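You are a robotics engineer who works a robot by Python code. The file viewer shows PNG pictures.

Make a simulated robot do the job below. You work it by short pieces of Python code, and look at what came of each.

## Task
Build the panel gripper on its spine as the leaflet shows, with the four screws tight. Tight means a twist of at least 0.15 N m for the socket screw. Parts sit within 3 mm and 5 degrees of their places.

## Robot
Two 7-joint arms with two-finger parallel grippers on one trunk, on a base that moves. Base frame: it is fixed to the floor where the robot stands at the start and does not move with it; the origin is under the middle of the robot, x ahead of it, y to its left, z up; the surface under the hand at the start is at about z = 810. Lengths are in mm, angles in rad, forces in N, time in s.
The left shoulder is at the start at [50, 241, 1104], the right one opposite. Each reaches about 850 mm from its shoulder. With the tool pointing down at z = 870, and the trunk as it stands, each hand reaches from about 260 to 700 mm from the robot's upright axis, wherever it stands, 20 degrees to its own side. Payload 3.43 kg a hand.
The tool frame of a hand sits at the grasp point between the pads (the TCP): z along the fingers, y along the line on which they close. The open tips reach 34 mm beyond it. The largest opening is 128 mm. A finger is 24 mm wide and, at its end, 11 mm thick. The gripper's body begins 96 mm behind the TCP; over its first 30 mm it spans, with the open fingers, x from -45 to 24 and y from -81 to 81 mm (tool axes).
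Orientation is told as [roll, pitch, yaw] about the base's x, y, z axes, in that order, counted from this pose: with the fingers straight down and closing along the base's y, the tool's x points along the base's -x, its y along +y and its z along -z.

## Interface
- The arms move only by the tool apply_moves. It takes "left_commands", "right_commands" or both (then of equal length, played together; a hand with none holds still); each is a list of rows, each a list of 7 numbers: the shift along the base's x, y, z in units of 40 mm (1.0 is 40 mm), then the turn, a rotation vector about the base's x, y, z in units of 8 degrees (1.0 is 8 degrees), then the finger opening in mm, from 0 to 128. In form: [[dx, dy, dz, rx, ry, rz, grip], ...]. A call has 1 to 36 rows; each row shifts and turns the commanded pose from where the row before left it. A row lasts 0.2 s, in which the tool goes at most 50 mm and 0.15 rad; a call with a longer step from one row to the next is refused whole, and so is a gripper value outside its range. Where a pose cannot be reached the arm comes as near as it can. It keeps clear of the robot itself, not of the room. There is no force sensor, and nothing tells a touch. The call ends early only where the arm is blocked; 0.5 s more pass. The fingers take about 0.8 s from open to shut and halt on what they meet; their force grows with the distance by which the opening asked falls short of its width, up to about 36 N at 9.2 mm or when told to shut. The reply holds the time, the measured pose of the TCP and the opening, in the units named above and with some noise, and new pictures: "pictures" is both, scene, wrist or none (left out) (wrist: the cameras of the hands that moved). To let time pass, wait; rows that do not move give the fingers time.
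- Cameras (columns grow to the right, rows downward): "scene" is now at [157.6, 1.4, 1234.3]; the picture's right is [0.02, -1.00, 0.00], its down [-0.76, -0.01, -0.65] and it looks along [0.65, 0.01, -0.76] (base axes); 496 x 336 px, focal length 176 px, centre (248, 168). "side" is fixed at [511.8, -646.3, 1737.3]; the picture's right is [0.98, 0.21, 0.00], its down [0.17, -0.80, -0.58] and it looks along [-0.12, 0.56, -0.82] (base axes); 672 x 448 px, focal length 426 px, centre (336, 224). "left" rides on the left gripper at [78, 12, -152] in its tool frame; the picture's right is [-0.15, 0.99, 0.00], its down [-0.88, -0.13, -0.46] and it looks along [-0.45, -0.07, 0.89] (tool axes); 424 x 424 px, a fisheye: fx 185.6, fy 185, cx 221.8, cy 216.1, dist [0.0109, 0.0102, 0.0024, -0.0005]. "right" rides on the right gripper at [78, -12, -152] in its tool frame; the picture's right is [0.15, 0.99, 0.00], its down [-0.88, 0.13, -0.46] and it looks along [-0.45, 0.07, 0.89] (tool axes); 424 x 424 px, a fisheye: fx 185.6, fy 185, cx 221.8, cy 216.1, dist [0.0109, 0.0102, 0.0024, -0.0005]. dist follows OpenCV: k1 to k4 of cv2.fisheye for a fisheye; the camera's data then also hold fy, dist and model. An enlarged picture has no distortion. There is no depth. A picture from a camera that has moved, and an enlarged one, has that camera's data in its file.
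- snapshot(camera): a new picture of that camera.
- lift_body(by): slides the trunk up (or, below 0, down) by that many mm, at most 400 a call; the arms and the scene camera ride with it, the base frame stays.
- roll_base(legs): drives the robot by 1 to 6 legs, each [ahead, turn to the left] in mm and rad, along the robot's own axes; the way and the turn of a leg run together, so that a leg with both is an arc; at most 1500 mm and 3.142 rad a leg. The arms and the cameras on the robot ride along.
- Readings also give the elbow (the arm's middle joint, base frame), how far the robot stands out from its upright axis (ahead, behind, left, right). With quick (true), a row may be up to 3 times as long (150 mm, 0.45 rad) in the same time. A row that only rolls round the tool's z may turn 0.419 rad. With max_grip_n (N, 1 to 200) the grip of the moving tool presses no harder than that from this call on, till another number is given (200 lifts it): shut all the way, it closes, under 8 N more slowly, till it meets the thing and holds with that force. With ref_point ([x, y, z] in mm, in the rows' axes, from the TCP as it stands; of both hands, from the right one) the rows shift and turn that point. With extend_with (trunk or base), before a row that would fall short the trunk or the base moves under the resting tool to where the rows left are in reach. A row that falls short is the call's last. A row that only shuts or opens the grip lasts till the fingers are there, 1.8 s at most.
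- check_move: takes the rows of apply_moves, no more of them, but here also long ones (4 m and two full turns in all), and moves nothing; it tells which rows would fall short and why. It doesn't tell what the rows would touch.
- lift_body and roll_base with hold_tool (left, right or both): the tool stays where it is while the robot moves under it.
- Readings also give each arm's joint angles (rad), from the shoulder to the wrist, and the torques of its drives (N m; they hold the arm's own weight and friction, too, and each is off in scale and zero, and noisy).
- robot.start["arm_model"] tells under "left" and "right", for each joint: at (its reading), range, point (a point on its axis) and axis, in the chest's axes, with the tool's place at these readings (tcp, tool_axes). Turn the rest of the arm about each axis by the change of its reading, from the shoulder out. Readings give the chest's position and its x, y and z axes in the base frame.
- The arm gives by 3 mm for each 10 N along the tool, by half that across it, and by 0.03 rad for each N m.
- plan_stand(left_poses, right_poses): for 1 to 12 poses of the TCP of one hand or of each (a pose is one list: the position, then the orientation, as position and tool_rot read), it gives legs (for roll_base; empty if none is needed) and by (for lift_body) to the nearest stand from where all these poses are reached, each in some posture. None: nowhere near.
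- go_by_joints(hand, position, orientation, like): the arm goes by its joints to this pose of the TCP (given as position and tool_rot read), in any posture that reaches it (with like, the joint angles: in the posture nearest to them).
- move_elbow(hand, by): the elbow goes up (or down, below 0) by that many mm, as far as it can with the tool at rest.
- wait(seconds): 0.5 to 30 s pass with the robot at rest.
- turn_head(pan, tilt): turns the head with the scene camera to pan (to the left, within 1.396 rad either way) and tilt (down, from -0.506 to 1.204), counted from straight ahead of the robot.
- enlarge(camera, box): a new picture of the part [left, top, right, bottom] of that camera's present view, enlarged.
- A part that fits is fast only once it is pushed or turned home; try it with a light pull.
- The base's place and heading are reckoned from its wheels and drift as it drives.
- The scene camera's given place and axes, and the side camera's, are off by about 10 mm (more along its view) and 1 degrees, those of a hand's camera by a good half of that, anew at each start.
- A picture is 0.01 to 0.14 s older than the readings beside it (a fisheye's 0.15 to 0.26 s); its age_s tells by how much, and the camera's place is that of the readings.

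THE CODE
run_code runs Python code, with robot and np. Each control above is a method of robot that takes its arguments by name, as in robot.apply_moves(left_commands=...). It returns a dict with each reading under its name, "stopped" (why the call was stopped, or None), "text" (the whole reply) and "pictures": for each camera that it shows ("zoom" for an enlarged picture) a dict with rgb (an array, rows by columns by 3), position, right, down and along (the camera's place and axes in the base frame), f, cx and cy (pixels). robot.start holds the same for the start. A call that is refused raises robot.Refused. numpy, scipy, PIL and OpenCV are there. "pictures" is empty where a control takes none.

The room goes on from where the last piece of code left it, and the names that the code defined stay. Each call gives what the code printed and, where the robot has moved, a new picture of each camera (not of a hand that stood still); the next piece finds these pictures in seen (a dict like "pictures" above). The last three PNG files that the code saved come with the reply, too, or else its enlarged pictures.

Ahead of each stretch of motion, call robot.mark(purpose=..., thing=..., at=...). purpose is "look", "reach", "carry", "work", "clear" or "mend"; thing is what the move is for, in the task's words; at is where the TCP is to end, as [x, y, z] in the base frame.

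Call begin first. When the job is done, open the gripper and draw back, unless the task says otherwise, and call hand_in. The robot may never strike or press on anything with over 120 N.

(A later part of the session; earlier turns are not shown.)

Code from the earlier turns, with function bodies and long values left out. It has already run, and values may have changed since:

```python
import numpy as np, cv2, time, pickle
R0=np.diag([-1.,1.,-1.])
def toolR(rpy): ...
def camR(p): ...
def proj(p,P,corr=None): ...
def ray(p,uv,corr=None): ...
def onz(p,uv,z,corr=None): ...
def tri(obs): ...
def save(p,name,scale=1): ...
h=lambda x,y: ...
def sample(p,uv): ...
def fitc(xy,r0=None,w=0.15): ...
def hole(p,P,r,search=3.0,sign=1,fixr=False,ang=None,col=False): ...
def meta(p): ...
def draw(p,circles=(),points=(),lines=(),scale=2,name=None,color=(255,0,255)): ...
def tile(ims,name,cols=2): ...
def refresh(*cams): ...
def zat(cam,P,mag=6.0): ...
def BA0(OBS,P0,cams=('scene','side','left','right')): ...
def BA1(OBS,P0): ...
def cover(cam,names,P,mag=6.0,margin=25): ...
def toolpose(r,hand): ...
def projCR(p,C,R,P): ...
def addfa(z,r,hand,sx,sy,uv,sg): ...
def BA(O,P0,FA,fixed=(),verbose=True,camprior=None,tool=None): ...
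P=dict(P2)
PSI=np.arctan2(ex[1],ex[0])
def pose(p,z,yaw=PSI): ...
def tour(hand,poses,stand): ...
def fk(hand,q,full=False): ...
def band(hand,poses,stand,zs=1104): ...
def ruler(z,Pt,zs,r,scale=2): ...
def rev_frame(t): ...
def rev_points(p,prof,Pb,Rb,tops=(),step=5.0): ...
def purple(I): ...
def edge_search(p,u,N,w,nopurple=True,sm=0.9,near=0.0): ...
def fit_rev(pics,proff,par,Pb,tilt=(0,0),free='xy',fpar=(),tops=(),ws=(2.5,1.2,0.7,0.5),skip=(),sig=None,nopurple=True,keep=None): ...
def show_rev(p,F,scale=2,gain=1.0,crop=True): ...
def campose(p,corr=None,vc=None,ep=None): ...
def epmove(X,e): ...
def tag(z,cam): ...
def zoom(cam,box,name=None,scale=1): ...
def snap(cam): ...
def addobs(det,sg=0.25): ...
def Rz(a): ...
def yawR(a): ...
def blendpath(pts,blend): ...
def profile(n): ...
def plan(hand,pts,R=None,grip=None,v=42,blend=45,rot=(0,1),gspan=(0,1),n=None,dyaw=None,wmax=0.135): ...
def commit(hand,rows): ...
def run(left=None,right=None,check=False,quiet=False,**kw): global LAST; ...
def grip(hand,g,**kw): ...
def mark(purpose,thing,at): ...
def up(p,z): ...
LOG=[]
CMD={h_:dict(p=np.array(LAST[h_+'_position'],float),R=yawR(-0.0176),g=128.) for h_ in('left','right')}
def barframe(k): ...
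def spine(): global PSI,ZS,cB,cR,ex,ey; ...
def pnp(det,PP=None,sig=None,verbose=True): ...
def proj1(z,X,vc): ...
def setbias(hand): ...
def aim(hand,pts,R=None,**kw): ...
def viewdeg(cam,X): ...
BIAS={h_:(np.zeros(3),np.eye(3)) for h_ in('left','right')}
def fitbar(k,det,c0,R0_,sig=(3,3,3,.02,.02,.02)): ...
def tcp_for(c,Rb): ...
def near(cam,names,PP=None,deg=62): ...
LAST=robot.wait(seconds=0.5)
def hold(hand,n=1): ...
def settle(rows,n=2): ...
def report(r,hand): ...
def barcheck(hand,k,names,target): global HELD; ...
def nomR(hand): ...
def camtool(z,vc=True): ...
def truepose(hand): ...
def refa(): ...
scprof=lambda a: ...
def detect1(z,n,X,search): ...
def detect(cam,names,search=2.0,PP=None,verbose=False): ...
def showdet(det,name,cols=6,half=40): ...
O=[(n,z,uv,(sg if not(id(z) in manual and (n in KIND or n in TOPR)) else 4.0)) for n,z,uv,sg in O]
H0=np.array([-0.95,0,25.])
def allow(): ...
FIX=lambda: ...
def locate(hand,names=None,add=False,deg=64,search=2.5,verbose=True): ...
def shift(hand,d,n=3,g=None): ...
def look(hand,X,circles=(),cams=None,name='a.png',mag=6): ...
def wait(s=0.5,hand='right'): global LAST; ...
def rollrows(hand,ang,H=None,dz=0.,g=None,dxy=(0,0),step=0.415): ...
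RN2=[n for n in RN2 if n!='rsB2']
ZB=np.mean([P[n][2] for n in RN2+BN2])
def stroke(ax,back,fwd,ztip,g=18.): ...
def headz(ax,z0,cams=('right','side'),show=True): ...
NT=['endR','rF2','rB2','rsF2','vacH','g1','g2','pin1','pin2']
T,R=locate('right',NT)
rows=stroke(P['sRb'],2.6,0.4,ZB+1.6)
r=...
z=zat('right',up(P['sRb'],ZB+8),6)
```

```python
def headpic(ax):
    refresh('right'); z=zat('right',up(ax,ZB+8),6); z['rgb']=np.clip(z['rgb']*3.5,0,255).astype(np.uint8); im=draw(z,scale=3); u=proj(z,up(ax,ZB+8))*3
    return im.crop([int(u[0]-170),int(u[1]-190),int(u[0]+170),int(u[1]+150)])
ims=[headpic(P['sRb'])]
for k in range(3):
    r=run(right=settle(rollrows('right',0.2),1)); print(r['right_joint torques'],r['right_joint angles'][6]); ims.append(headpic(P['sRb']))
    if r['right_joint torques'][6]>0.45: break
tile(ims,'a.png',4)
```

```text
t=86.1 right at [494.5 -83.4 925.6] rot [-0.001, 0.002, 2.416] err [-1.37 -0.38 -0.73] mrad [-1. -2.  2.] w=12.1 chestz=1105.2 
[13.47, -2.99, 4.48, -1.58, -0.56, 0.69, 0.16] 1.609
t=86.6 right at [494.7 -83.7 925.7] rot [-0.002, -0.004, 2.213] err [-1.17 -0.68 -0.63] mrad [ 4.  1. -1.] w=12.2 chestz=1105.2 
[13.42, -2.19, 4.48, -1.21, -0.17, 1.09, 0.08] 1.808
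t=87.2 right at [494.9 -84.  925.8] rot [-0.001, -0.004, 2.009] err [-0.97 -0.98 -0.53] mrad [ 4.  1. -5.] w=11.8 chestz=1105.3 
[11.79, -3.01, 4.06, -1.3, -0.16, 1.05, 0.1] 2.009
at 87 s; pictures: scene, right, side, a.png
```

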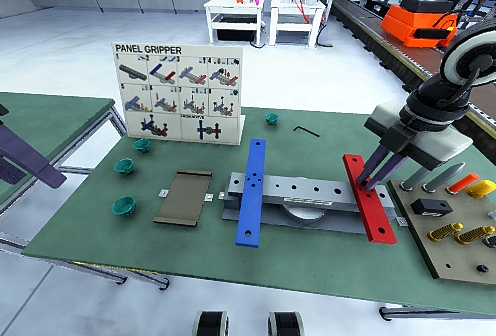

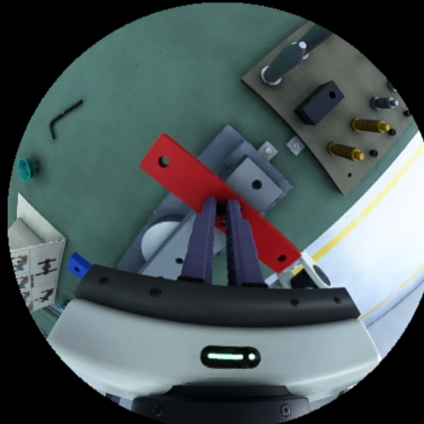

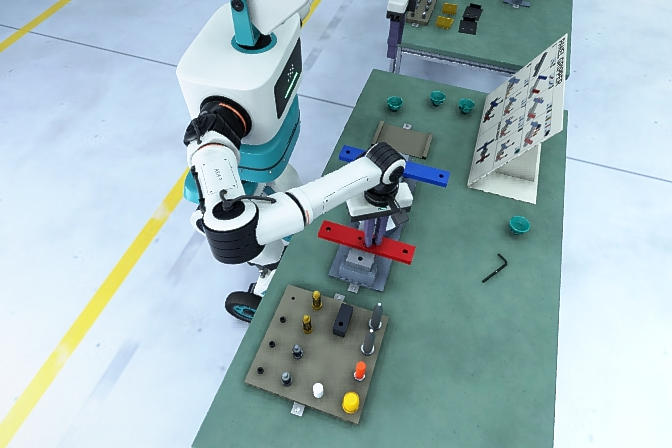

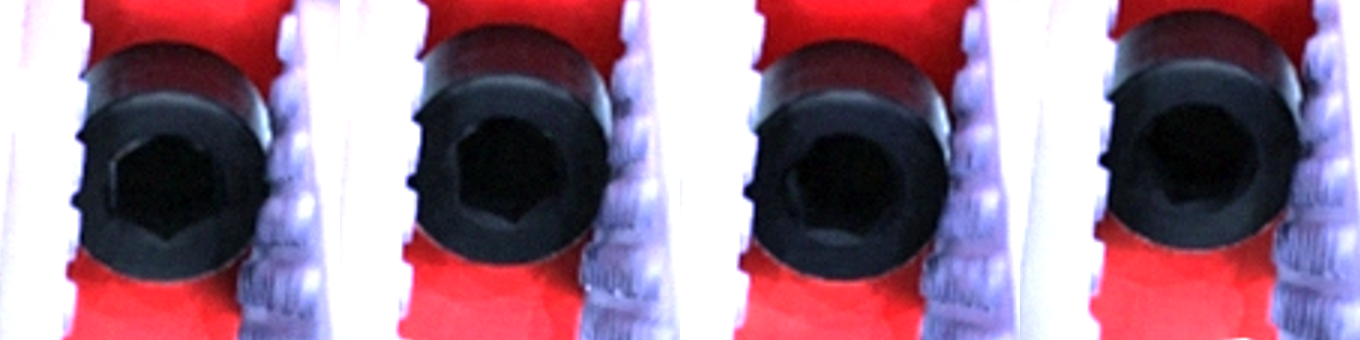

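```python
print([(l[1],l[6][6]) for l in LOG if l[0]=='right'])
def twist(a,n): 
    return sum([rollrows('right',a/n)]*n,[])
for k in range(4):
    r=run(right=twist(0.03,3)); print(r['right_joint torques'],r['right_joint angles'][6])
```

```text
[(22.6, np.float64(0.01)), (23.8, np.float64(0.05)), (25.0, np.float64(-0.02)), (28.9, np.float64(-0.01)), (30.0, np.float64(0.05)), (31.5, np.float64(0.05)), (32.3, np.float64(-0.04)), (35.2, np.float64(0.03)), (36.5, np.float64(0.0)), (37.3, np.float64(0.0)), (40.5, np.float64(0.03)), (41.6, np.float64(-0.01)), (42.1, np.float64(0.02)), (42.9, np.float64(0.04)), (44.4, np.float64(0.03)), (47.5, np.float64(0.07)), (55.9, np.float64(0.02)), (63.7, np.float64(0.02)), (71.9, np.float64(0.04)), (80.5, np.float64(0.04)), (84.4, np.float64(0.04)), (85.0, np.float64(0.06)), (85.5, np.float64(0.18)), (86.1, np.float64(0.16)), (86.6, np.float64(0.08)), (87.2, np.float64(0.1))]
t=88.0 right at [494.9 -84.  925.9] rot [-0.001, 0.001, 1.981] err [-0.97 -0.98 -0.43] mrad [-1. -1. -3.] w=11.8 chestz=1105.2 
[11.27, -3.42, 4.6, -0.91, 0.52, 0.71, 0.12] 2.04
t=88.9 right at [494.8 -84.  925.9] rot [-0.005, -0.001, 1.955] err [-1.07 -0.98 -0.43] mrad [ 3. -4.  1.] w=11.8 chestz=1105.2 
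[12.53, -2.52, 3.99, -1.31, 0.02, 0.82, 0.11] 2.065
t=89.6 right at [494.9 -84.  925.9] rot [-0.005, 0.0, 1.929] err [-0.97 -0.98 -0.43] mrad [ 2. -5.  5.] w=11.3 chestz=1105.2 
[12.3, -3.02, 3.88, -1.11, 0.02, 1.04, 0.12] 2.093
t=90.4 right at [494.9 -84.  925.9] rot [-0.002, -0.004, 1.893] err [-0.97 -0.98 -0.43] mrad [ 4. -1. -1.] w=11.3 chestz=1105.2 
[13.68, -2.89, 4.93, -1.62, 0.07, 0.17, 0.11] 2.124
at 90 s; pictures: scene, right, side
```

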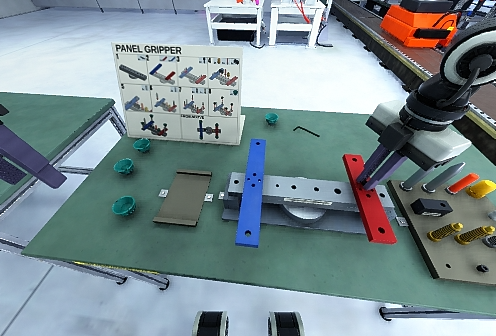

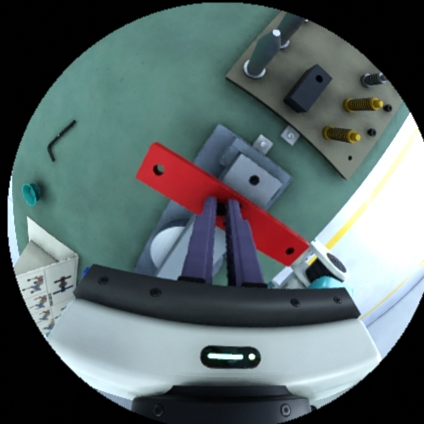

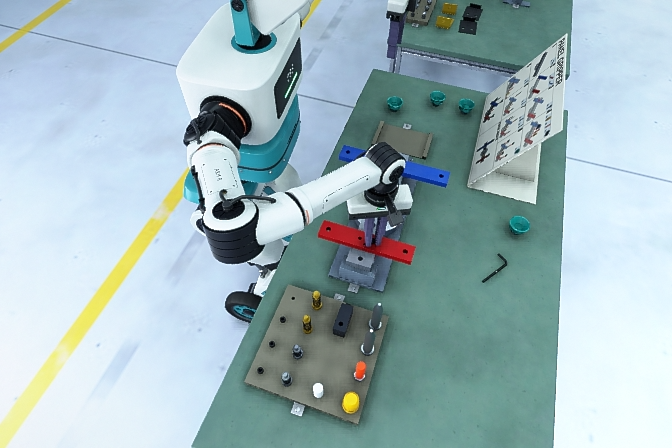

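```python
def cmdyaw(hand): 
    M=CMD[hand]['R']@R0; return np.arctan2(M[1,0],M[0,0])
def q7(hand): return LAST[hand+'_joint angles'][6]
def unwind_to(yaw):
    return (yaw-cmdyaw('right'))%(2*np.pi)
FREEB=np.array([.2,-.4,.2])
P['hRb']=up(P['sRb'],ZB+7.8)
mark('clear','socket screw',CMD['right']['p']+[0,0,30])
r=grip('right',19)
def to_screw(n,yaw=None):
    yaw=PSI if yaw is None else yaw
    hov=up(P[n],P[n][2]+34+12); mark('reach','socket screw',up(P[n],P[n][2]+25))
    BIAS['right']=(FREEB,np.eye(3))
    return aim('right',[up(CMD['right']['p'],972),up(hov,972),hov],dyaw=unwind_to(yaw),grip=26,blend=32,gspan=(.3,1),v=36,rot=(.06,.8),wmax=0.4)
rows=to_screw('sc2'); print(len(rows),np.cumsum(np.array(rows)[:,[0,1,2,5]],0)*[40,40,40,8])
try:
    r=run(right=settle(rows),check=True); print(r['right_joint angles'])
except robot.Refused as e: print('refused',e)
```

```text
t=91.1 right at [496.4 -83.7 927.3] rot [-0.002, -0.004, 1.893] err [ 0.53 -0.68  0.97] mrad [ 4. -1. -1.] w=18.4 chestz=1105.2 
18 [[  -0.02    0.05    5.44    0.  ]
 [  -0.37   -0.19   19.23    0.  ]
 [  -7.64   -8.98   37.47   16.33]
 [ -22.56  -27.48   44.86   38.24]
 [ -38.26  -47.06   45.47   60.16]
 [ -53.98  -66.66   45.47   82.08]
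 [ -69.7   -86.26   45.47  103.99]
 [ -85.42 -105.86   45.47  125.91]
 [-101.13 -125.45   45.47  147.83]
 [-116.85 -145.05   45.47  169.75]
 [-132.57 -164.65   45.47  191.66]
 [-148.23 -184.18   43.93  213.58]
 [-162.15 -201.53   33.23  235.5 ]
 [-166.58 -207.06    9.87  244.65]
 [-166.58 -207.06  -15.25  244.65]
 [-166.58 -207.06  -34.55  244.65]
 [-166.58 -207.06  -46.56  244.65]
 [-166.58 -207.06  -51.29  244.65]]
refused row 3 steps farther than a row can; nothing moved
at 91 s; pictures: scene, right, side
```

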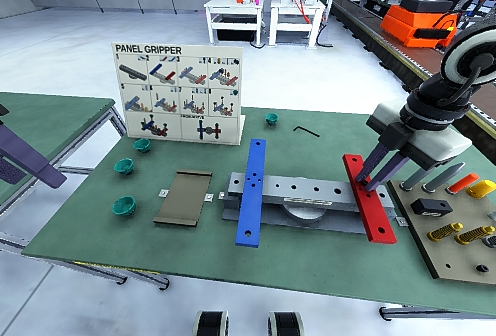

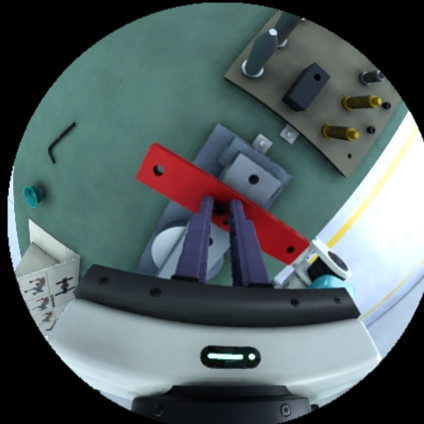

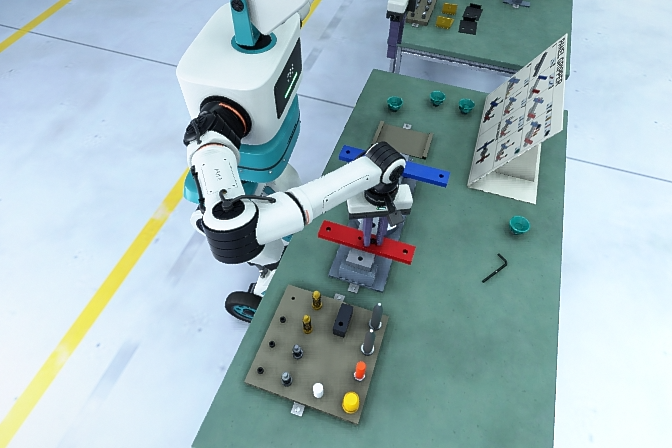

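```python
def to_screw(n,yaw):
    hov=up(P[n],P[n][2]+34+10); mark('reach','socket screw',up(P[n],P[n][2]+25))
    BIAS['right']=(FREEB,np.eye(3))
    return aim('right',[up(CMD['right']['p']+FREEB,972),up(hov,972),hov],dyaw=unwind_to(yaw),grip=26,blend=32,gspan=(.3,1),v=36,rot=(.03,.95),wmax=0.148)
rows=to_screw('sc2',PSI-np.pi/2); print(len(rows))
r=run(right=settle(rows,3),check=True); print(r['right_joint angles'])
TRAY=['sc2','sc3','sc4','g1','g2','w1','w2','pin1','pin2','yelT','vacH']
T,R=locate('right',TRAY,add=True); print(R.T@(P['sc2']-T))
refresh('scene','side')
look('right',P['sc2'],[(P['sc2'],6.45)],cams=('right',)); headz(P['sRb'],ZB+7.8,cams=('scene','side'))
```

```text
23
t=96.4 right at [ 327.9 -290.9  872.8] rot [0.002, -0.001, -1.689] err [-1.39 -0.82 -0.24] mrad [-1. -2.  1.] w=26.4 chestz=1105.8 
[1.752, 1.953, -1.693, 2.208, -1.599, 1.646, -1.211]
pnp ('right', 96.4) 5 [ 0.29 -0.41 -0.27 -0.05 -0.23 -0.63] sd [0.06 0.05 0.11] rms px 0.09
true [ 327.94 -289.62  872.74] [  0.15   0.14 -96.89] bias [-1.35  0.46 -0.29] [ 2.1 -3.  -1.5]
[-0.77  1.52 43.51]
scene head top over bar 7.68 [26] [32]
side head top over bar 7.62 [14] [30]
at 96 s; pictures: scene, right, side, a.png
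```

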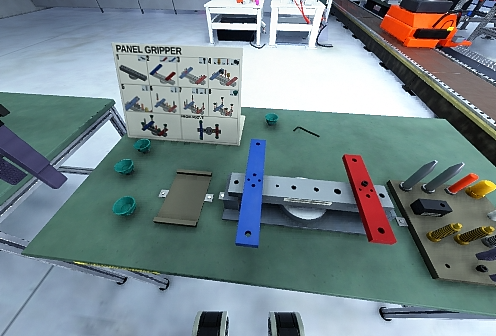

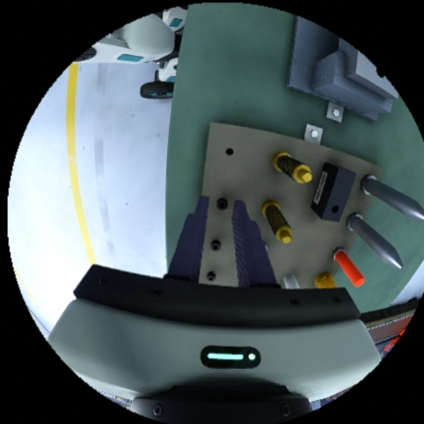

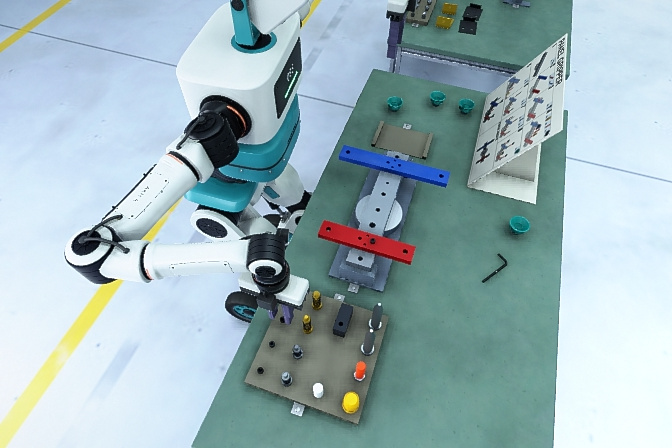

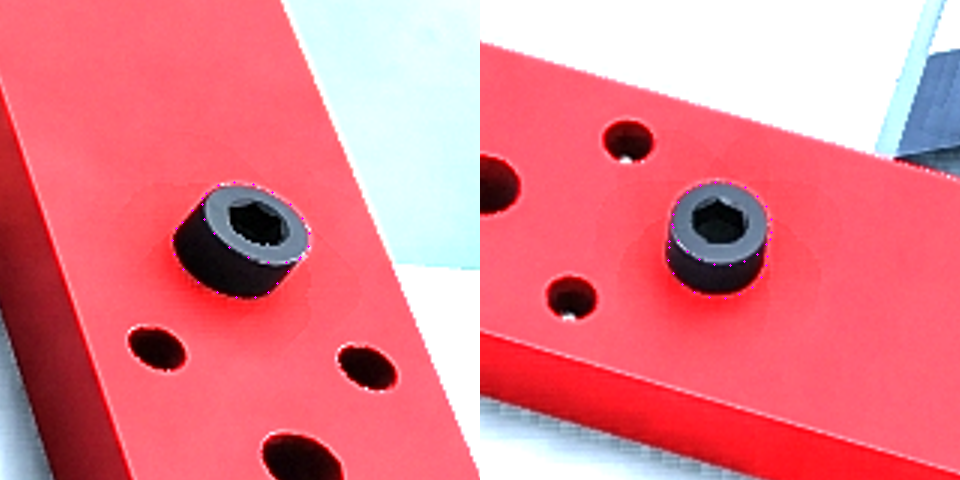

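```python
def pick_screw(n):
    global H0
    T,R=truepose('right'); d=up(P[n],P[n][2]+25)-T; d[:2]*=0.7
    r=run(right=settle(shift('right',d,n=3),1)+[[0,0,0,0,0,0,0.]])
    TRAY.remove(n); T,R=locate('right',TRAY)
    z=zat('right',P[n],6); z['rgb']=np.clip(z['rgb']*2.5,0,255).astype(np.uint8)
    F=fit_rev([z],scprof,[],P[n],free='xy',tops=(1,),ws=(1.5,.8,.5)); H0=R.T@(F['P']-T); print('in hand',H0,F['n'],F['N'],F['P']-P[n])
    return show_rev(z,F,3)
def carry_screw(ax,yaw):
    c=CMD['right']; dy=unwind_to(yaw); R=Rz(dy)@c['R']; hov=up(ax,ZB+29.3+6.5)-R@H0
    mark('carry','socket screw',hov-[0,0,22]); BIAS['right']=(FREEB,np.eye(3))
    rows=aim('right',[up(c['p']+FREEB,985),up(hov,985),hov],dyaw=dy,blend=[42,18],v=36,rot=(.1,.93),wmax=0.148); print(len(rows))
    r=run(right=settle(rows,3),check=True); print(r['right_joint angles'],allow())
def tipof(T,R): return T+R@(H0+[0,0,29.3])
im=pick_screw('sc2')
carry_screw(P['sRf'],np.radians(33))
RN2=[n for n in RN2 if n!='rsF2']
NR=['endR','rdR2','rdL2','rF2','rB2','yel','org','v2','vacH','g1']
T,R=locate('right',NR,add=True); print('tip-hole',tipof(T,R)-P['rsF2'])
refresh('scene'); look('right',tipof(T,R),[(T+R@H0,6.45),(tipof(T,R),3.3),(P['rsF2'],4.65)]); im.save('b.png')
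```

```text
t=98.0 right at [ 328.6 -291.9  854.9] rot [0.001, -0.001, -1.689] err [-1.78 -1.22  0.37] mrad [-1. -1.  1.] w=12.1 chestz=1105.8 
pnp ('right', 98.0) 6 [-0.93 -0.25  0.6  -1.05 -2.78  1.22] sd [0.05 0.05 0.1 ] rms px 0.21
true [ 329.19 -291.05  855.35] [  0.17   0.13 -96.93] bias [-1.19 -0.37  0.82] [ 1.9 -3.2 -2.1]
in hand [ 0.66  0.17 26.11] [41] [71] [0.03 0.11 0.  ]
22
t=103.1 right at [464.3 -79.7 953.3] rot [0.002, 0.001, 0.574] err [-0.56 -0.29  0.18] mrad [ 1.  2. -2.] w=12.0 chestz=1105.6 
[1.703, 1.084, -1.436, 2.079, -1.391, 1.761, -2.719] ["right joints allow a turn about the tool's z of: [5.76, -0.175]"]
pnp ('right', 103.1) 7 [ 0.81  0.42  0.31  0.18 -2.61 -0.73] sd [0.11 0.09 0.09] rms px 0.47
true [464.43 -79.17 952.93] [-0.09  0.05 32.93] bias [-0.42  0.24 -0.19] [-1.8 -0.2 -1.3]
tip-hole [-0.85  0.33  6.1 ]
at 103 s; pictures: scene, right, side, a.png, b.png
```

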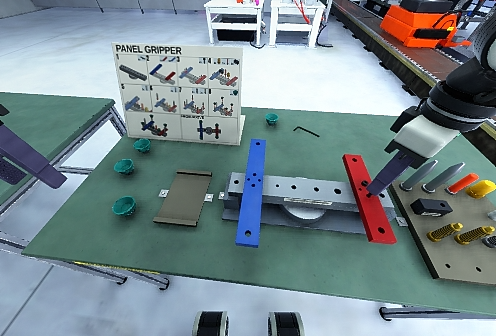

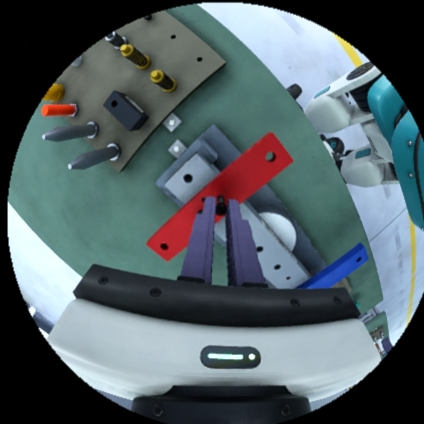

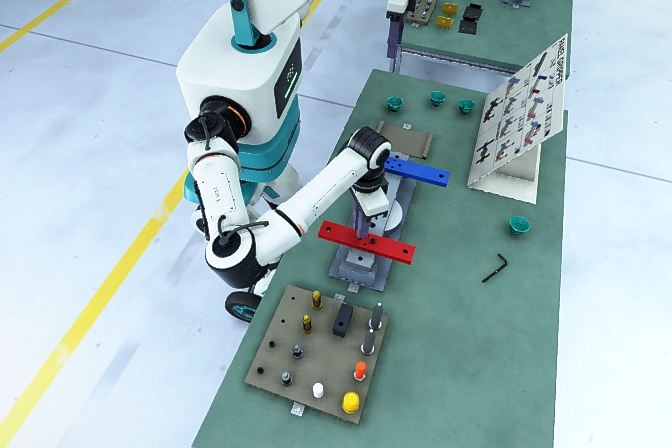

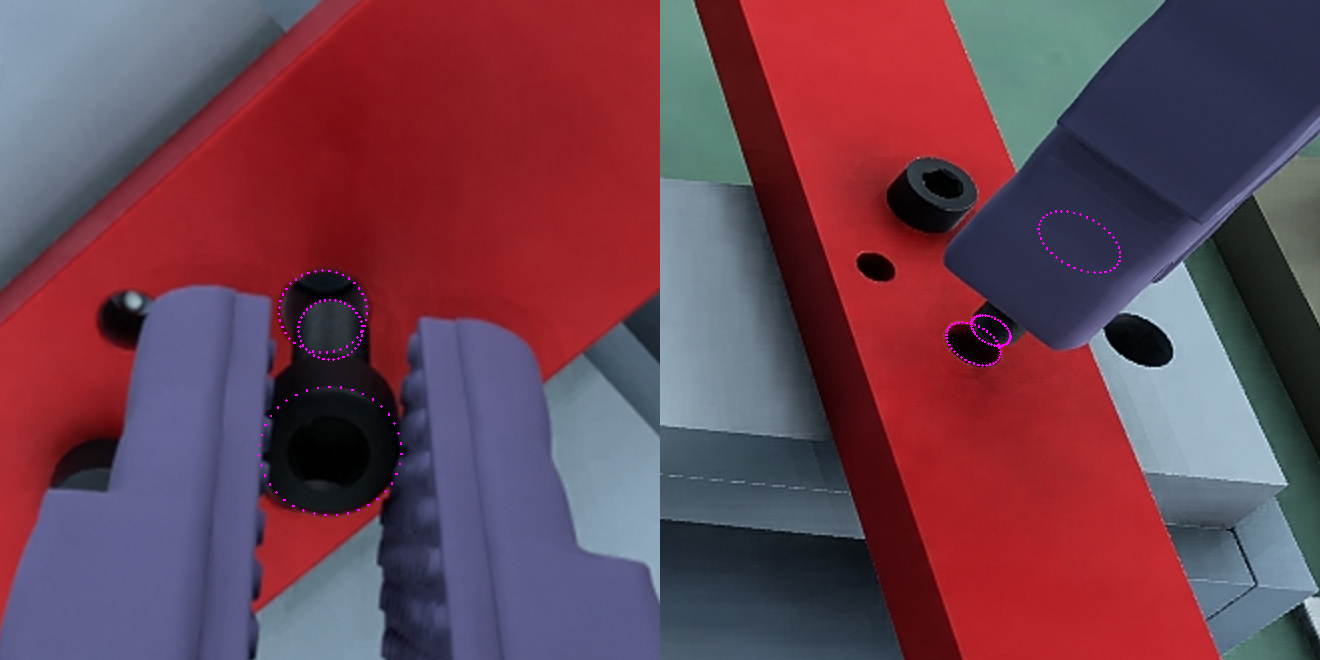

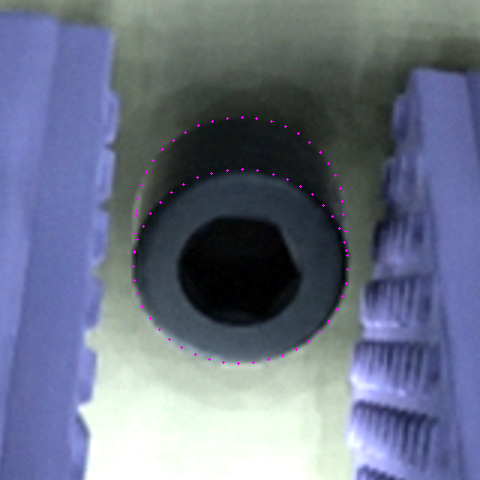

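```python
O=[o for o in O if not(o[0] in('rF2','rB2') and o[1].get('view',(0,0))[1]>44)]
NR=['endR','rdR2','rdL2','yel','org','v2','v1','vacH','g1','g2','pin1']
def servo(hand,errf,names,dz_to,tol=0.45,gain=0.65,tries=3):
    """errf(T,R): tip minus target; sink to dz_to above the target while taking the error out"""
    for k in range(tries):
        T,R=truepose(hand); e=errf(T,R)
        if k>0 and np.hypot(*e[:2])<tol: break
        d=np.r_[-gain*e[:2],min(dz_to-e[2],-0.3) if k==0 else max(min(0.5-e[2],-0.2),-0.8)]
        run(**{hand:settle(shift(hand,d,n=2 if abs(d[2])>3 else 1),2)},quiet=True); T,R=locate(hand,names,verbose=False); print('moved',d,'-> err',errf(T,R))
    return errf(*truepose(hand))
hole_=(P['rsF2']+up(P['sRf'],ZB))/2
e=servo('right',lambda T,R:tipof(T,R)-hole_,NR,1.3)
assert np.hypot(*e[:2])<0.6
r=run(right=settle(shift('right',[-e[0]*.5,-e[1]*.5,-e[2]-15.8-2.2],n=5))); print(r['right_joint torques'])
T,R=locate('right',NR); print('tip-hole',tipof(T,R)-hole_,'head over bar',(T+R@H0)[2]-ZB,allow())
refresh('scene'); look('right',T+R@H0,[(T+R@H0,6.45)])
```

```text
moved [ 0.47 -0.28 -4.81] -> err [-0.71 -0.45  2.51]
moved [ 0.46  0.29 -0.8 ] -> err [ 0.34 -0.1   2.1 ]
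t=106.2 right at [465.3 -81.4 930.6] rot [0.001, 0.0, 0.576] err [-0.33 -2.05  3.18] mrad [1. 1. 0.] w=12.0 chestz=1107.1 
[9.92, -0.76, 3.51, -1.21, -0.84, -0.34, 0.01]
pnp ('right', 106.2) 9 [ 0.1   0.11  1.01  0.05 -0.18  0.17] sd [0.08 0.06 0.05] rms px 0.16
true [464.87 -79.72 930.93] [-0.05  0.1  32.91] bias [-0.75 -0.36  3.51] [-1.7  1.  -1.6]
tip-hole [ -0.36  -0.1  -15.9 ] head over bar 13.406171991480278 ["right joints allow a turn about the tool's z of: [5.76, -0.175]"]
at 106 s; pictures: scene, right, side, a.png
```

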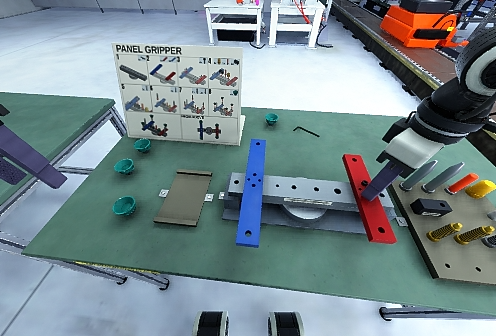

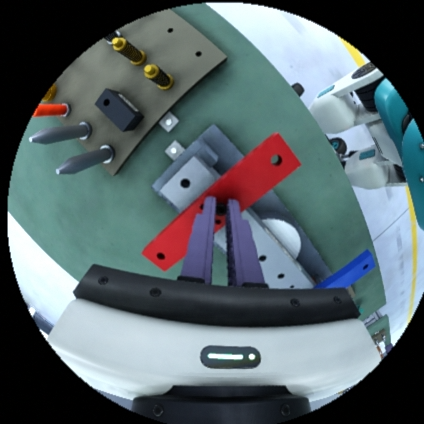

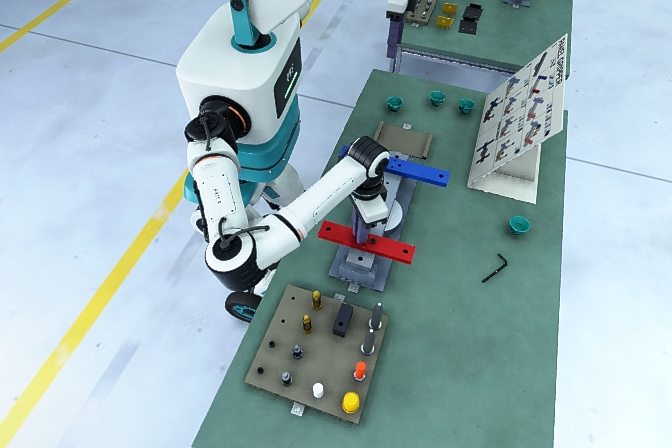

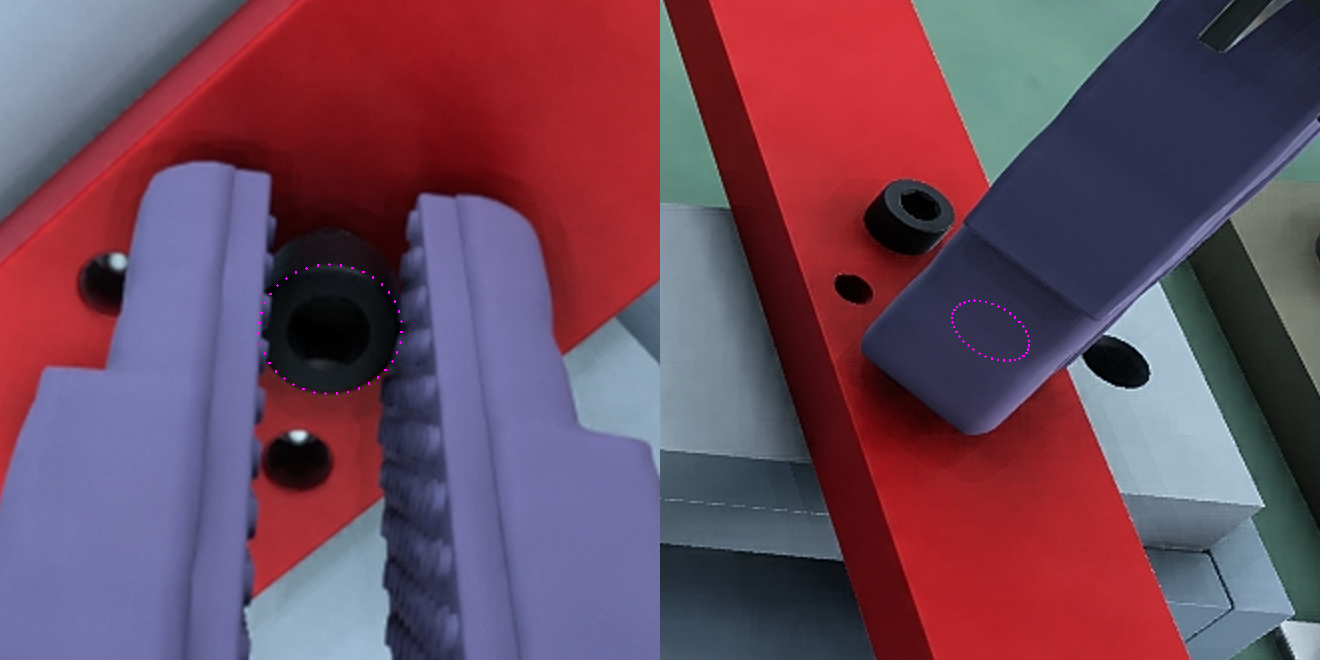

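```python
mark('work','socket screw',CMD['right']['p'])
r=run(right=rollrows('right',5.55,H0),check=True); print(r['right_joint angles'],allow())
FREEB=np.array([.1,-.7,.4])
def q7stroke(ax,ztip,fwd=None,sett=0):
    back=q7('right')+2.87; fwd=5.72 if fwd is None else fwd
    rows=stroke(ax,back,fwd,ztip); r=run(right=settle(rows,sett),check=True); print('back',round(back,2),'q7',q7('right'),'tau7',r['right_joint torques'][6]); return r
q7stroke(P['sRf'],ZB+2.6,sett=3)
NT=['endR','rF2','rB2','vacH','g1','g2','pin1','pin2']
T,R=locate('right',NT); print('tips over bar',T[2]-34-ZB,'off axis',(T-P['sRf'])[:2]); headz(P['sRf'],ZB+11.2)
```

```text
t=109.7 right at [464.8 -80.  929.9] rot [0.003, -0.004, 1.309] err [-0.52 -1.02  2.48] mrad [ 5.  2. -0.] w=12.0 chestz=1105.2 
[1.808, 1.101, -1.637, 2.093, -1.401, 1.641, 2.808] ["right joints allow a turn about the tool's z of: [0.175, -5.76]"]
t=118.0 right at [464.8 -81.8 926. ] rot [-0.007, 0.002, 1.268] err [ 0.49 -2.47 -0.47] mrad [-4. -6.  1.] w=11.3 chestz=1102.2 
back 5.68 q7 2.859 tau7 -0.04
pnp ('right', 118.0) 6 [-0.16  0.11  0.02 -0.76 -2.27 -2.58] sd [0.08 0.08 0.1 ] rms px 0.44
true [463.84 -80.76 926.62] [-0.31  0.18 72.46] bias [-0.47 -1.43  0.15] [-4.5 -4.2 -2.4]
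tips over bar 1.209228164820729 off axis [-0.57 -0.73]
right head top over bar 10.94 [27] [31]
side head top over bar 10.61 [18] [23]
at 118 s; pictures: scene, right, side, a.png
```

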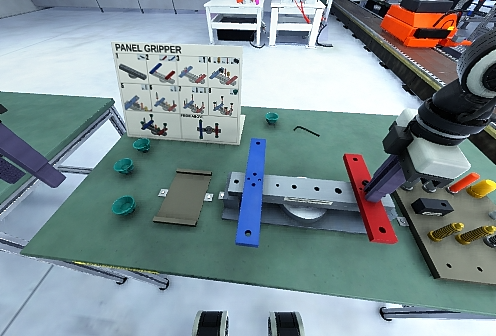

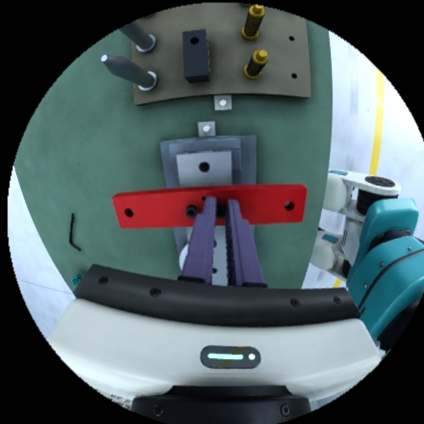

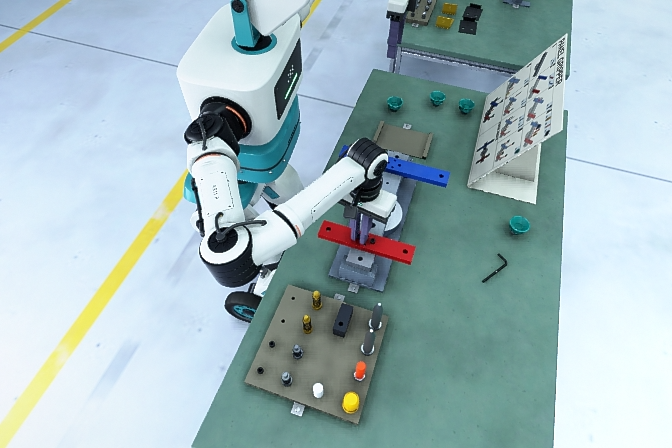

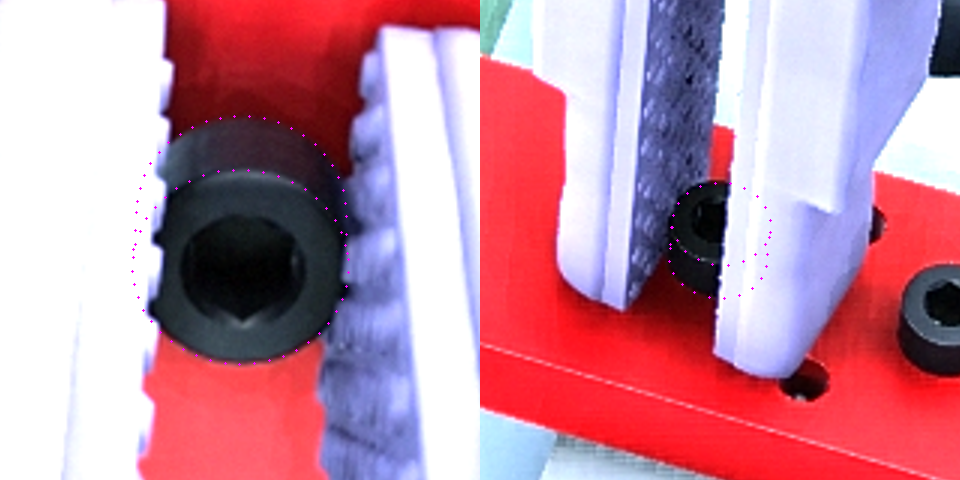

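```python
FREEB=np.array([0,-.8,.3])
q7stroke(P['sRf'],ZB+2.7); q7stroke(P['sRf'],ZB+2.7); q7stroke(P['sRf'],ZB+2.4,sett=3)
T,R=locate('right',NT); print('tips over bar',T[2]-34-ZB,'off axis',(T-P['sRf'])[:2]); headz(P['sRf'],ZB+7.8)
```

```text
t=126.2 right at [463.5 -81.1 927.4] rot [-0.003, 0.002, 1.272] err [-0.91 -1.87  0.73] mrad [-3. -2. -4.] w=11.9 chestz=1105.1 
back 5.73 q7 2.857 tau7 0.04
t=134.4 right at [463.5 -80.7 926.4] rot [0.002, -0.004, 1.286] err [-0.91 -1.47 -0.27] mrad [4. 1. 3.] w=11.9 chestz=1105.5 
back 5.73 q7 2.838 tau7 0.07
t=143.0 right at [463.7 -80.9 927.3] rot [0.003, 0.0, 1.269] err [-0.71 -1.67  0.93] mrad [ 1.  3. -2.] w=12.2 chestz=1101.9 
back 5.71 q7 2.854 tau7 0.06
pnp ('right', 143.0) 6 [-0.82  1.34  0.49 -0.95 -1.69 -0.93] sd [0.09 0.08 0.1 ] rms px 0.47
true [464.35 -79.8  927.02] [ 0.1   0.24 72.74] bias [-0.06 -0.57  0.65] [-3.4  2.9 -1.6]
tips over bar 1.609937105553172 off axis [-0.06  0.23]
right head top over bar 7.57 [29] [34]
side head top over bar 7.29 [14] [25]
at 143 s; pictures: scene, side, a.png
```

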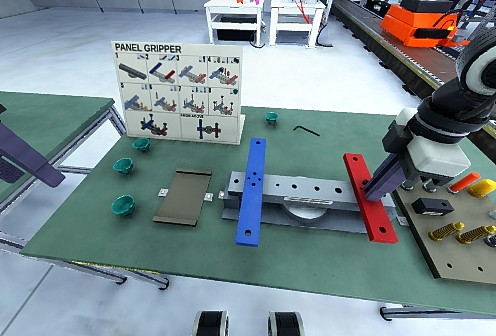

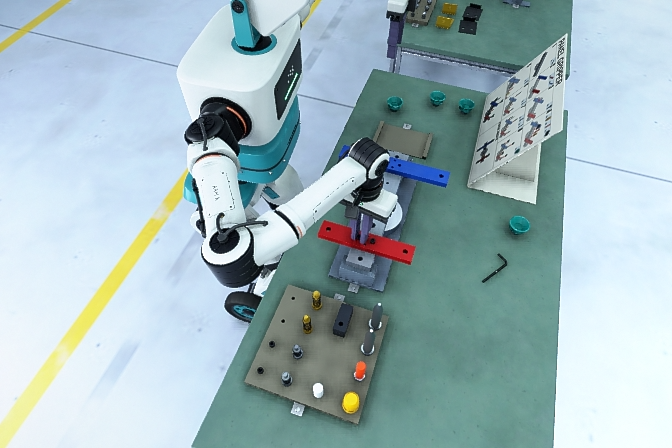

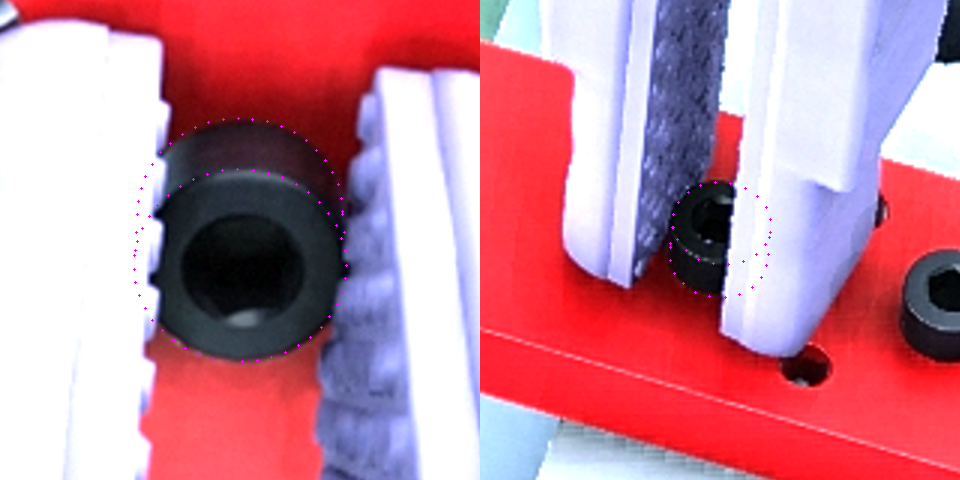

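```python
print([(l[1],l[2],l[5]) for l in LOG if l[0]=='right' and l[1] in(23.8,28.9)])
mark('clear','socket screw',CMD['right']['p']+[0,0,30])
r=grip('right',18)
FREEB=np.array([-.6,0,0.])
rows=to_screw('sc3',PSI-np.pi/2); print(len(rows))
r=run(right=settle(rows,2),check=True); print(r['right_joint angles'])
T,R=locate('right',TRAY,add=True); print(R.T@(P['sc3']-T))
refresh('scene','side')
headz(P['sRf'],ZB+7.8,cams=('scene','side'))
for cam in('scene','side'):
    det,cv=detect(cam,['rF2','rB2','rdL2','rdR2','endR','yel','org'],verbose=True)
```

```text
[(23.8, array([521.2, 334.7, 849.7]), array([ 1.71, -0.29, -1.83,  1.07, -1.31,  1.37, -1.72])), (28.9, array([483.5, -81.3, 934. ]), array([ 1.95,  1.05, -1.8 ,  2.02, -1.35,  1.58, -2.09]))]
t=143.8 right at [464.6 -81.  928.4] rot [0.001, 0.0, 1.269] err [ 0.19 -1.77  2.03] mrad [ 0.  1. -2.] w=17.6 chestz=1101.9 
28
t=149.9 right at [ 322.  -350.9  873.9] rot [0.004, 0.003, -1.688] err [-1.02 -0.93  0.65] mrad [ 3. -4.  2.] w=25.8 chestz=1104.1 
[1.485, 1.99, -1.494, 2.026, -1.538, 1.548, -1.435]
pnp ('right', 149.9) 6 [-0.54  0.29  0.95  1.99 -0.39  0.63] sd [0.05 0.05 0.08] rms px 0.09
true [ 321.44 -350.7   874.77] [  0.32   0.28 -96.7 ] bias [-1.58 -0.74  1.53] [ 4.2 -6.1  1.9]
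[ 0.62  0.63 45.53]
scene head top over bar 7.7 [19] [31]
side head top over bar 7.52 [14] [30]
scene org [-0.14 -0.07] 6.1 72 12.62 True
scene yel [-0.21 -0.09] 8.08 72 11.96 True
scene rB2 [-0.34 -0.24] 6.24 72 7.39 True
scene rdL2 [-0.22 -0.08] 3.39 72 7.71 True
scene rdR2 [-0.31 -0.07] 3.41 72 7.97 True
scene rF2 [-0.3   0.29] 6.27 72 8.97 True
scene endR [-0.45 -0.05] 6.1 72 11.85 True
side org [-0.23 -0.16] 6.07 72 9.67 True
side yel [-0.31 -0.15] 8.06 72 9.6 True
side rF2 [-0.41  0.16] 6.22 60 6.07 True
side rdL2 [-0.34 -0.1 ] 3.37 67 6.59 True
side rdR2 [-0.43 -0.06] 3.35 66 6.79 True
side rB2 [-0.44 -0.29] 6.28 61 6.34 True
side endR [-0.53 -0.09] 6.08 72 9.65 True
at 150 s; pictures: scene, right, side, a.png
```

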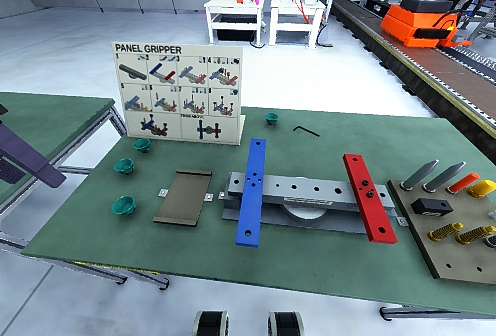

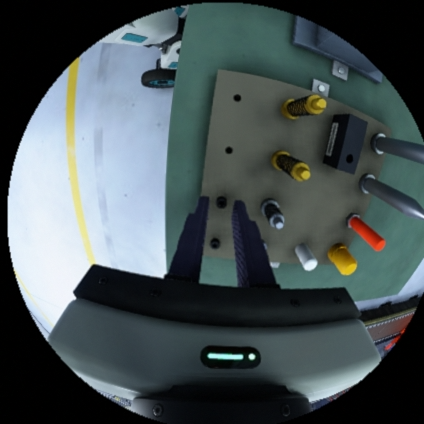

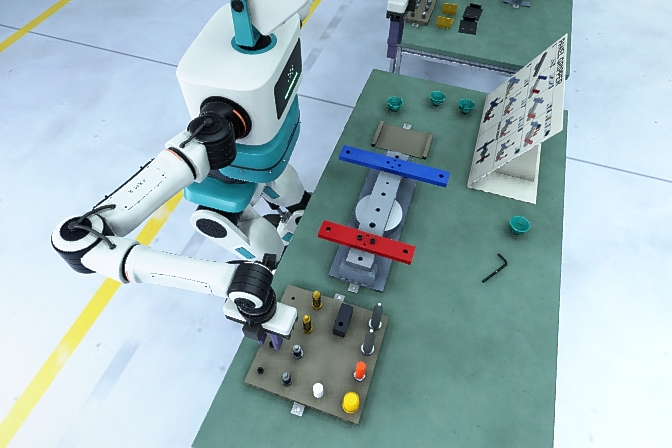

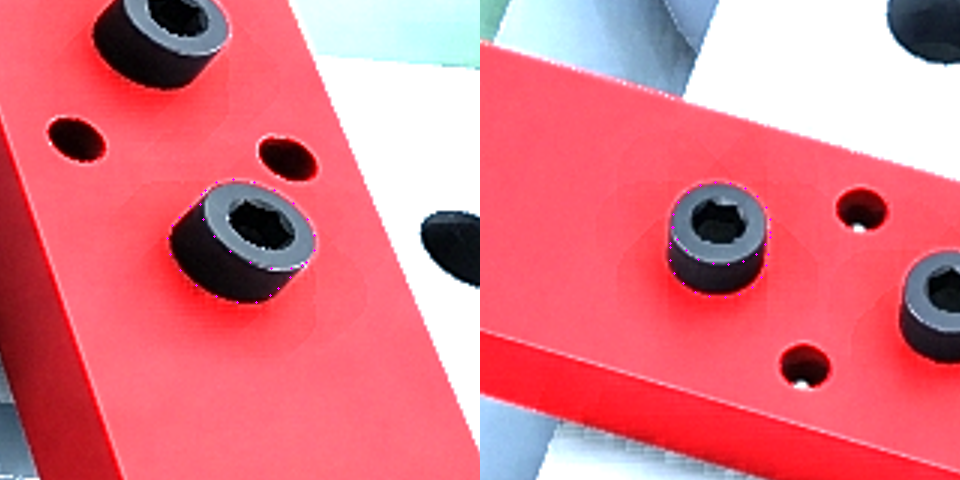

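```python
im=pick_screw('sc3')
FREEB=np.array([0,0,0.])
carry_screw(P['sLb'],np.radians(48))
NB=['endL','v1','v2','org','yel','bdL2','bdR2','bsF2','bF2','bB2']
T,R=locate('right',NB); hole_=(P['bsB2']+up(P['sLb'],ZB))/2; print('tip-hole',tipof(T,R)-hole_)
refresh('scene'); look('right',tipof(T,R),[(T+R@H0,6.45),(tipof(T,R),3.3),(P['bsB2'],4.65)])
```

```text
t=151.5 right at [ 323.3 -352.3  851.8] rot [0.004, 0.003, -1.688] err [-0.4  -2.85 -0.92] mrad [ 3. -4.  2.] w=11.7 chestz=1104.1 
pnp ('right', 151.5) 5 [-1.07 -0.86  0.56  0.02  0.35 -1.59] sd [0.06 0.05 0.11] rms px 0.09
true [ 322.77 -350.74  853.22] [  0.31   0.28 -96.77] bias [-0.93 -1.29  0.5 ] [ 4.2 -5.9  0.6]
in hand [ 0.72  0.33 23.98] [23] [51] [ 0.9 -0.   0. ]
24
t=157.0 right at [528.3 172.8 951. ] rot [0.001, -0.001, 0.837] err [ 0.6  -1.69 -0.19] mrad [ 1.  0. -1.] w=11.7 chestz=1102.0 
[1.686, 0.244, -1.445, 1.566, -1.456, 1.723, -2.66] ["right joints allow a turn about the tool's z of: [5.76, -0.349]"]
pnp ('right', 157.0) 8 [-0.53  0.94 -0.03  0.97  0.28  2.53] sd [0.07 0.09 0.1 ] rms px 0.23
true [527.31 173.25 951.36] [ 0.16  0.12 48.16] bias [-0.38 -1.24  0.17] [0.4 3.5 2.8]
tip-hole [-0.53 -1.33  6.67]
at 157 s; pictures: scene, right, side, a.png
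```

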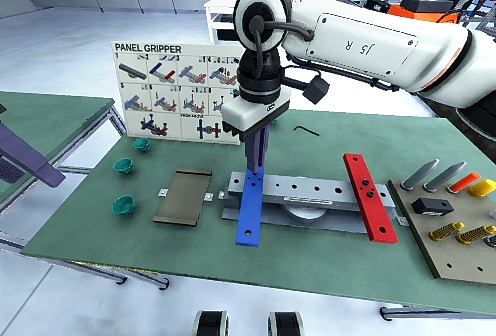

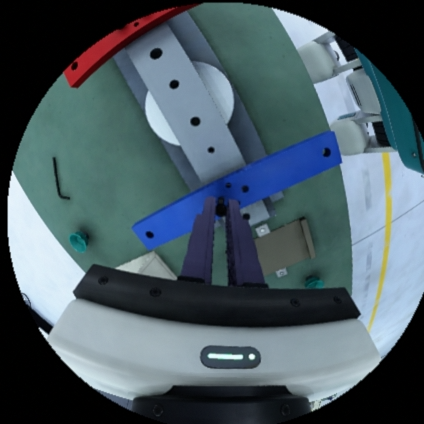

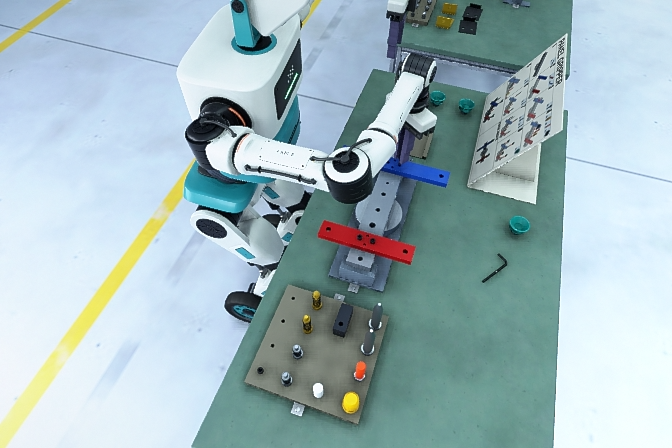

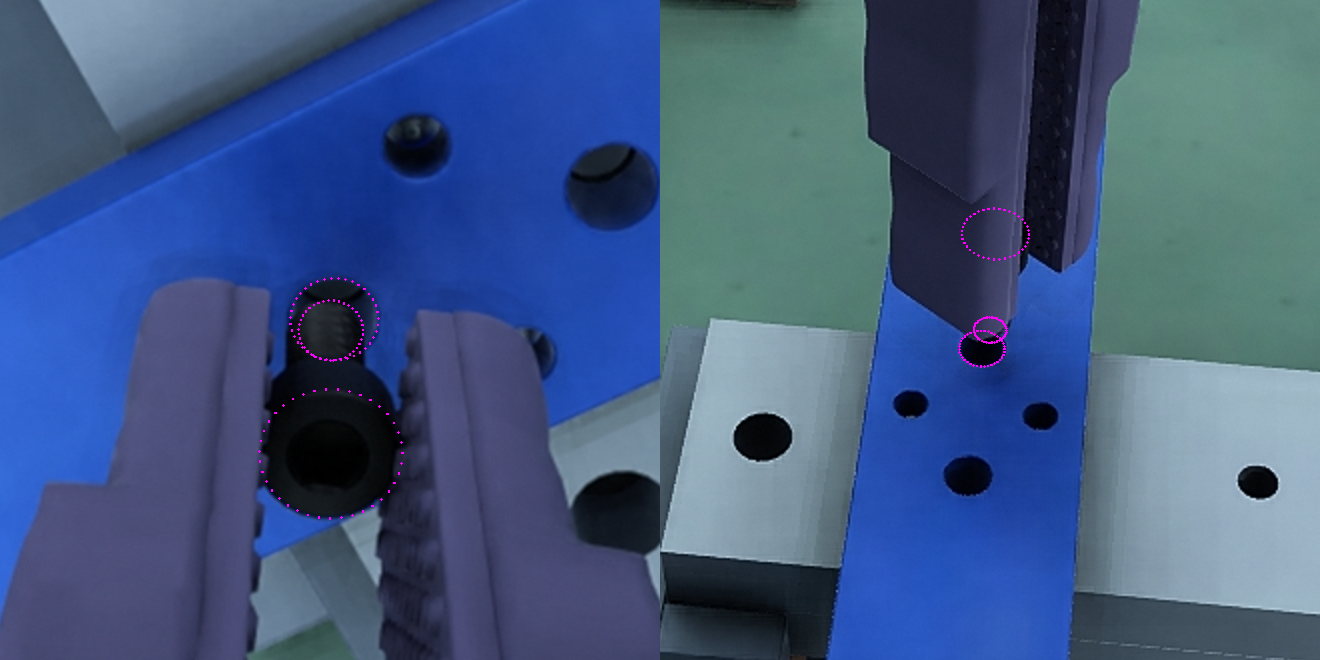

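```python
H0[1]=-0.03
def seat_screw(names,hole_):
    e=servo('right',lambda T,R:tipof(T,R)-hole_,names,1.3)
    assert np.hypot(*e[:2])<0.6
    r=run(right=settle(shift('right',[-e[0]*.5,-e[1]*.5,-e[2]-15.8-2.0],n=5)))
    T,R=locate('right',names); hz=(T+R@H0)[2]-ZB; print('tip-hole',tipof(T,R)-hole_,'head over bar',hz,allow())
    assert 12.8<hz<14.1
seat_screw(NB,hole_)
mark('work','socket screw',CMD['right']['p'])
a1=2.85-q7('right'); r=run(right=rollrows('right',a1,H0),check=True); print(a1,r['right_joint angles'],allow())
FREEB=np.array([-.2,-.8,.3])
q7stroke(P['sLb'],ZB+2.7,sett=3)
T,R=locate('right',NB); print('tips over bar',T[2]-34-ZB,'off axis',(T-P['sLb'])[:2]); headz(P['sLb'],ZB+11.1,cams=('right',))
```

```text
moved [ 0.17  1.02 -5.37] -> err [-0.22 -0.08  1.51]
t=159.4 right at [526.8 173.9 929. ] rot [0.0, -0.001, 0.837] err [-1.18 -1.65  2.49] mrad [ 1. -1. -1.] w=11.7 chestz=1104.4 
pnp ('right', 159.4) 8 [0.72 0.75 0.62 1.9  2.01 0.69] sd [0.06 0.06 0.08] rms px 0.26
true [527.34 174.6  928.74] [ 0.06  0.02 48.01] bias [-0.64 -0.96  2.23] [0.4 1.1 0.2]
tip-hole [ -0.12  -0.22 -15.95] head over bar 13.347237041983362 ["right joints allow a turn about the tool's z of: [6.109, -0.349]"]
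t=162.8 right at [527.5 174.2 927.9] rot [-0.002, 0.001, 1.617] err [ 0.04 -1.51  1.39] mrad [-1. -2. -3.] w=11.7 chestz=1101.8 
5.5009999999999994 [1.854, 0.241, -1.726, 1.587, -1.299, 1.484, 2.817] ["right joints allow a turn about the tool's z of: [0.175, -5.76]"]
t=171.4 right at [527.  173.  926.8] rot [-0.002, -0.005, 1.583] err [-0.17 -1.98  0.13] mrad [ 5. -2. -4.] w=11.5 chestz=1101.6 
back 5.69 q7 2.852 tau7 0.05
pnp ('right', 171.4) 7 [-0.12  0.75  1.53 -2.08  0.62  3.23] sd [0.06 0.06 0.08] rms px 0.16
true [526.88 174.04 927.54] [-0.09 -0.07 90.9 ] bias [-0.3  -0.94  0.87] [ 1.3 -1.6 -0.4]
tips over bar 2.1317173407828705 off axis [-0.1  -0.14]
right head top over bar 11.28 [36] [61]
at 171 s; pictures: scene, right, side, a.png
```

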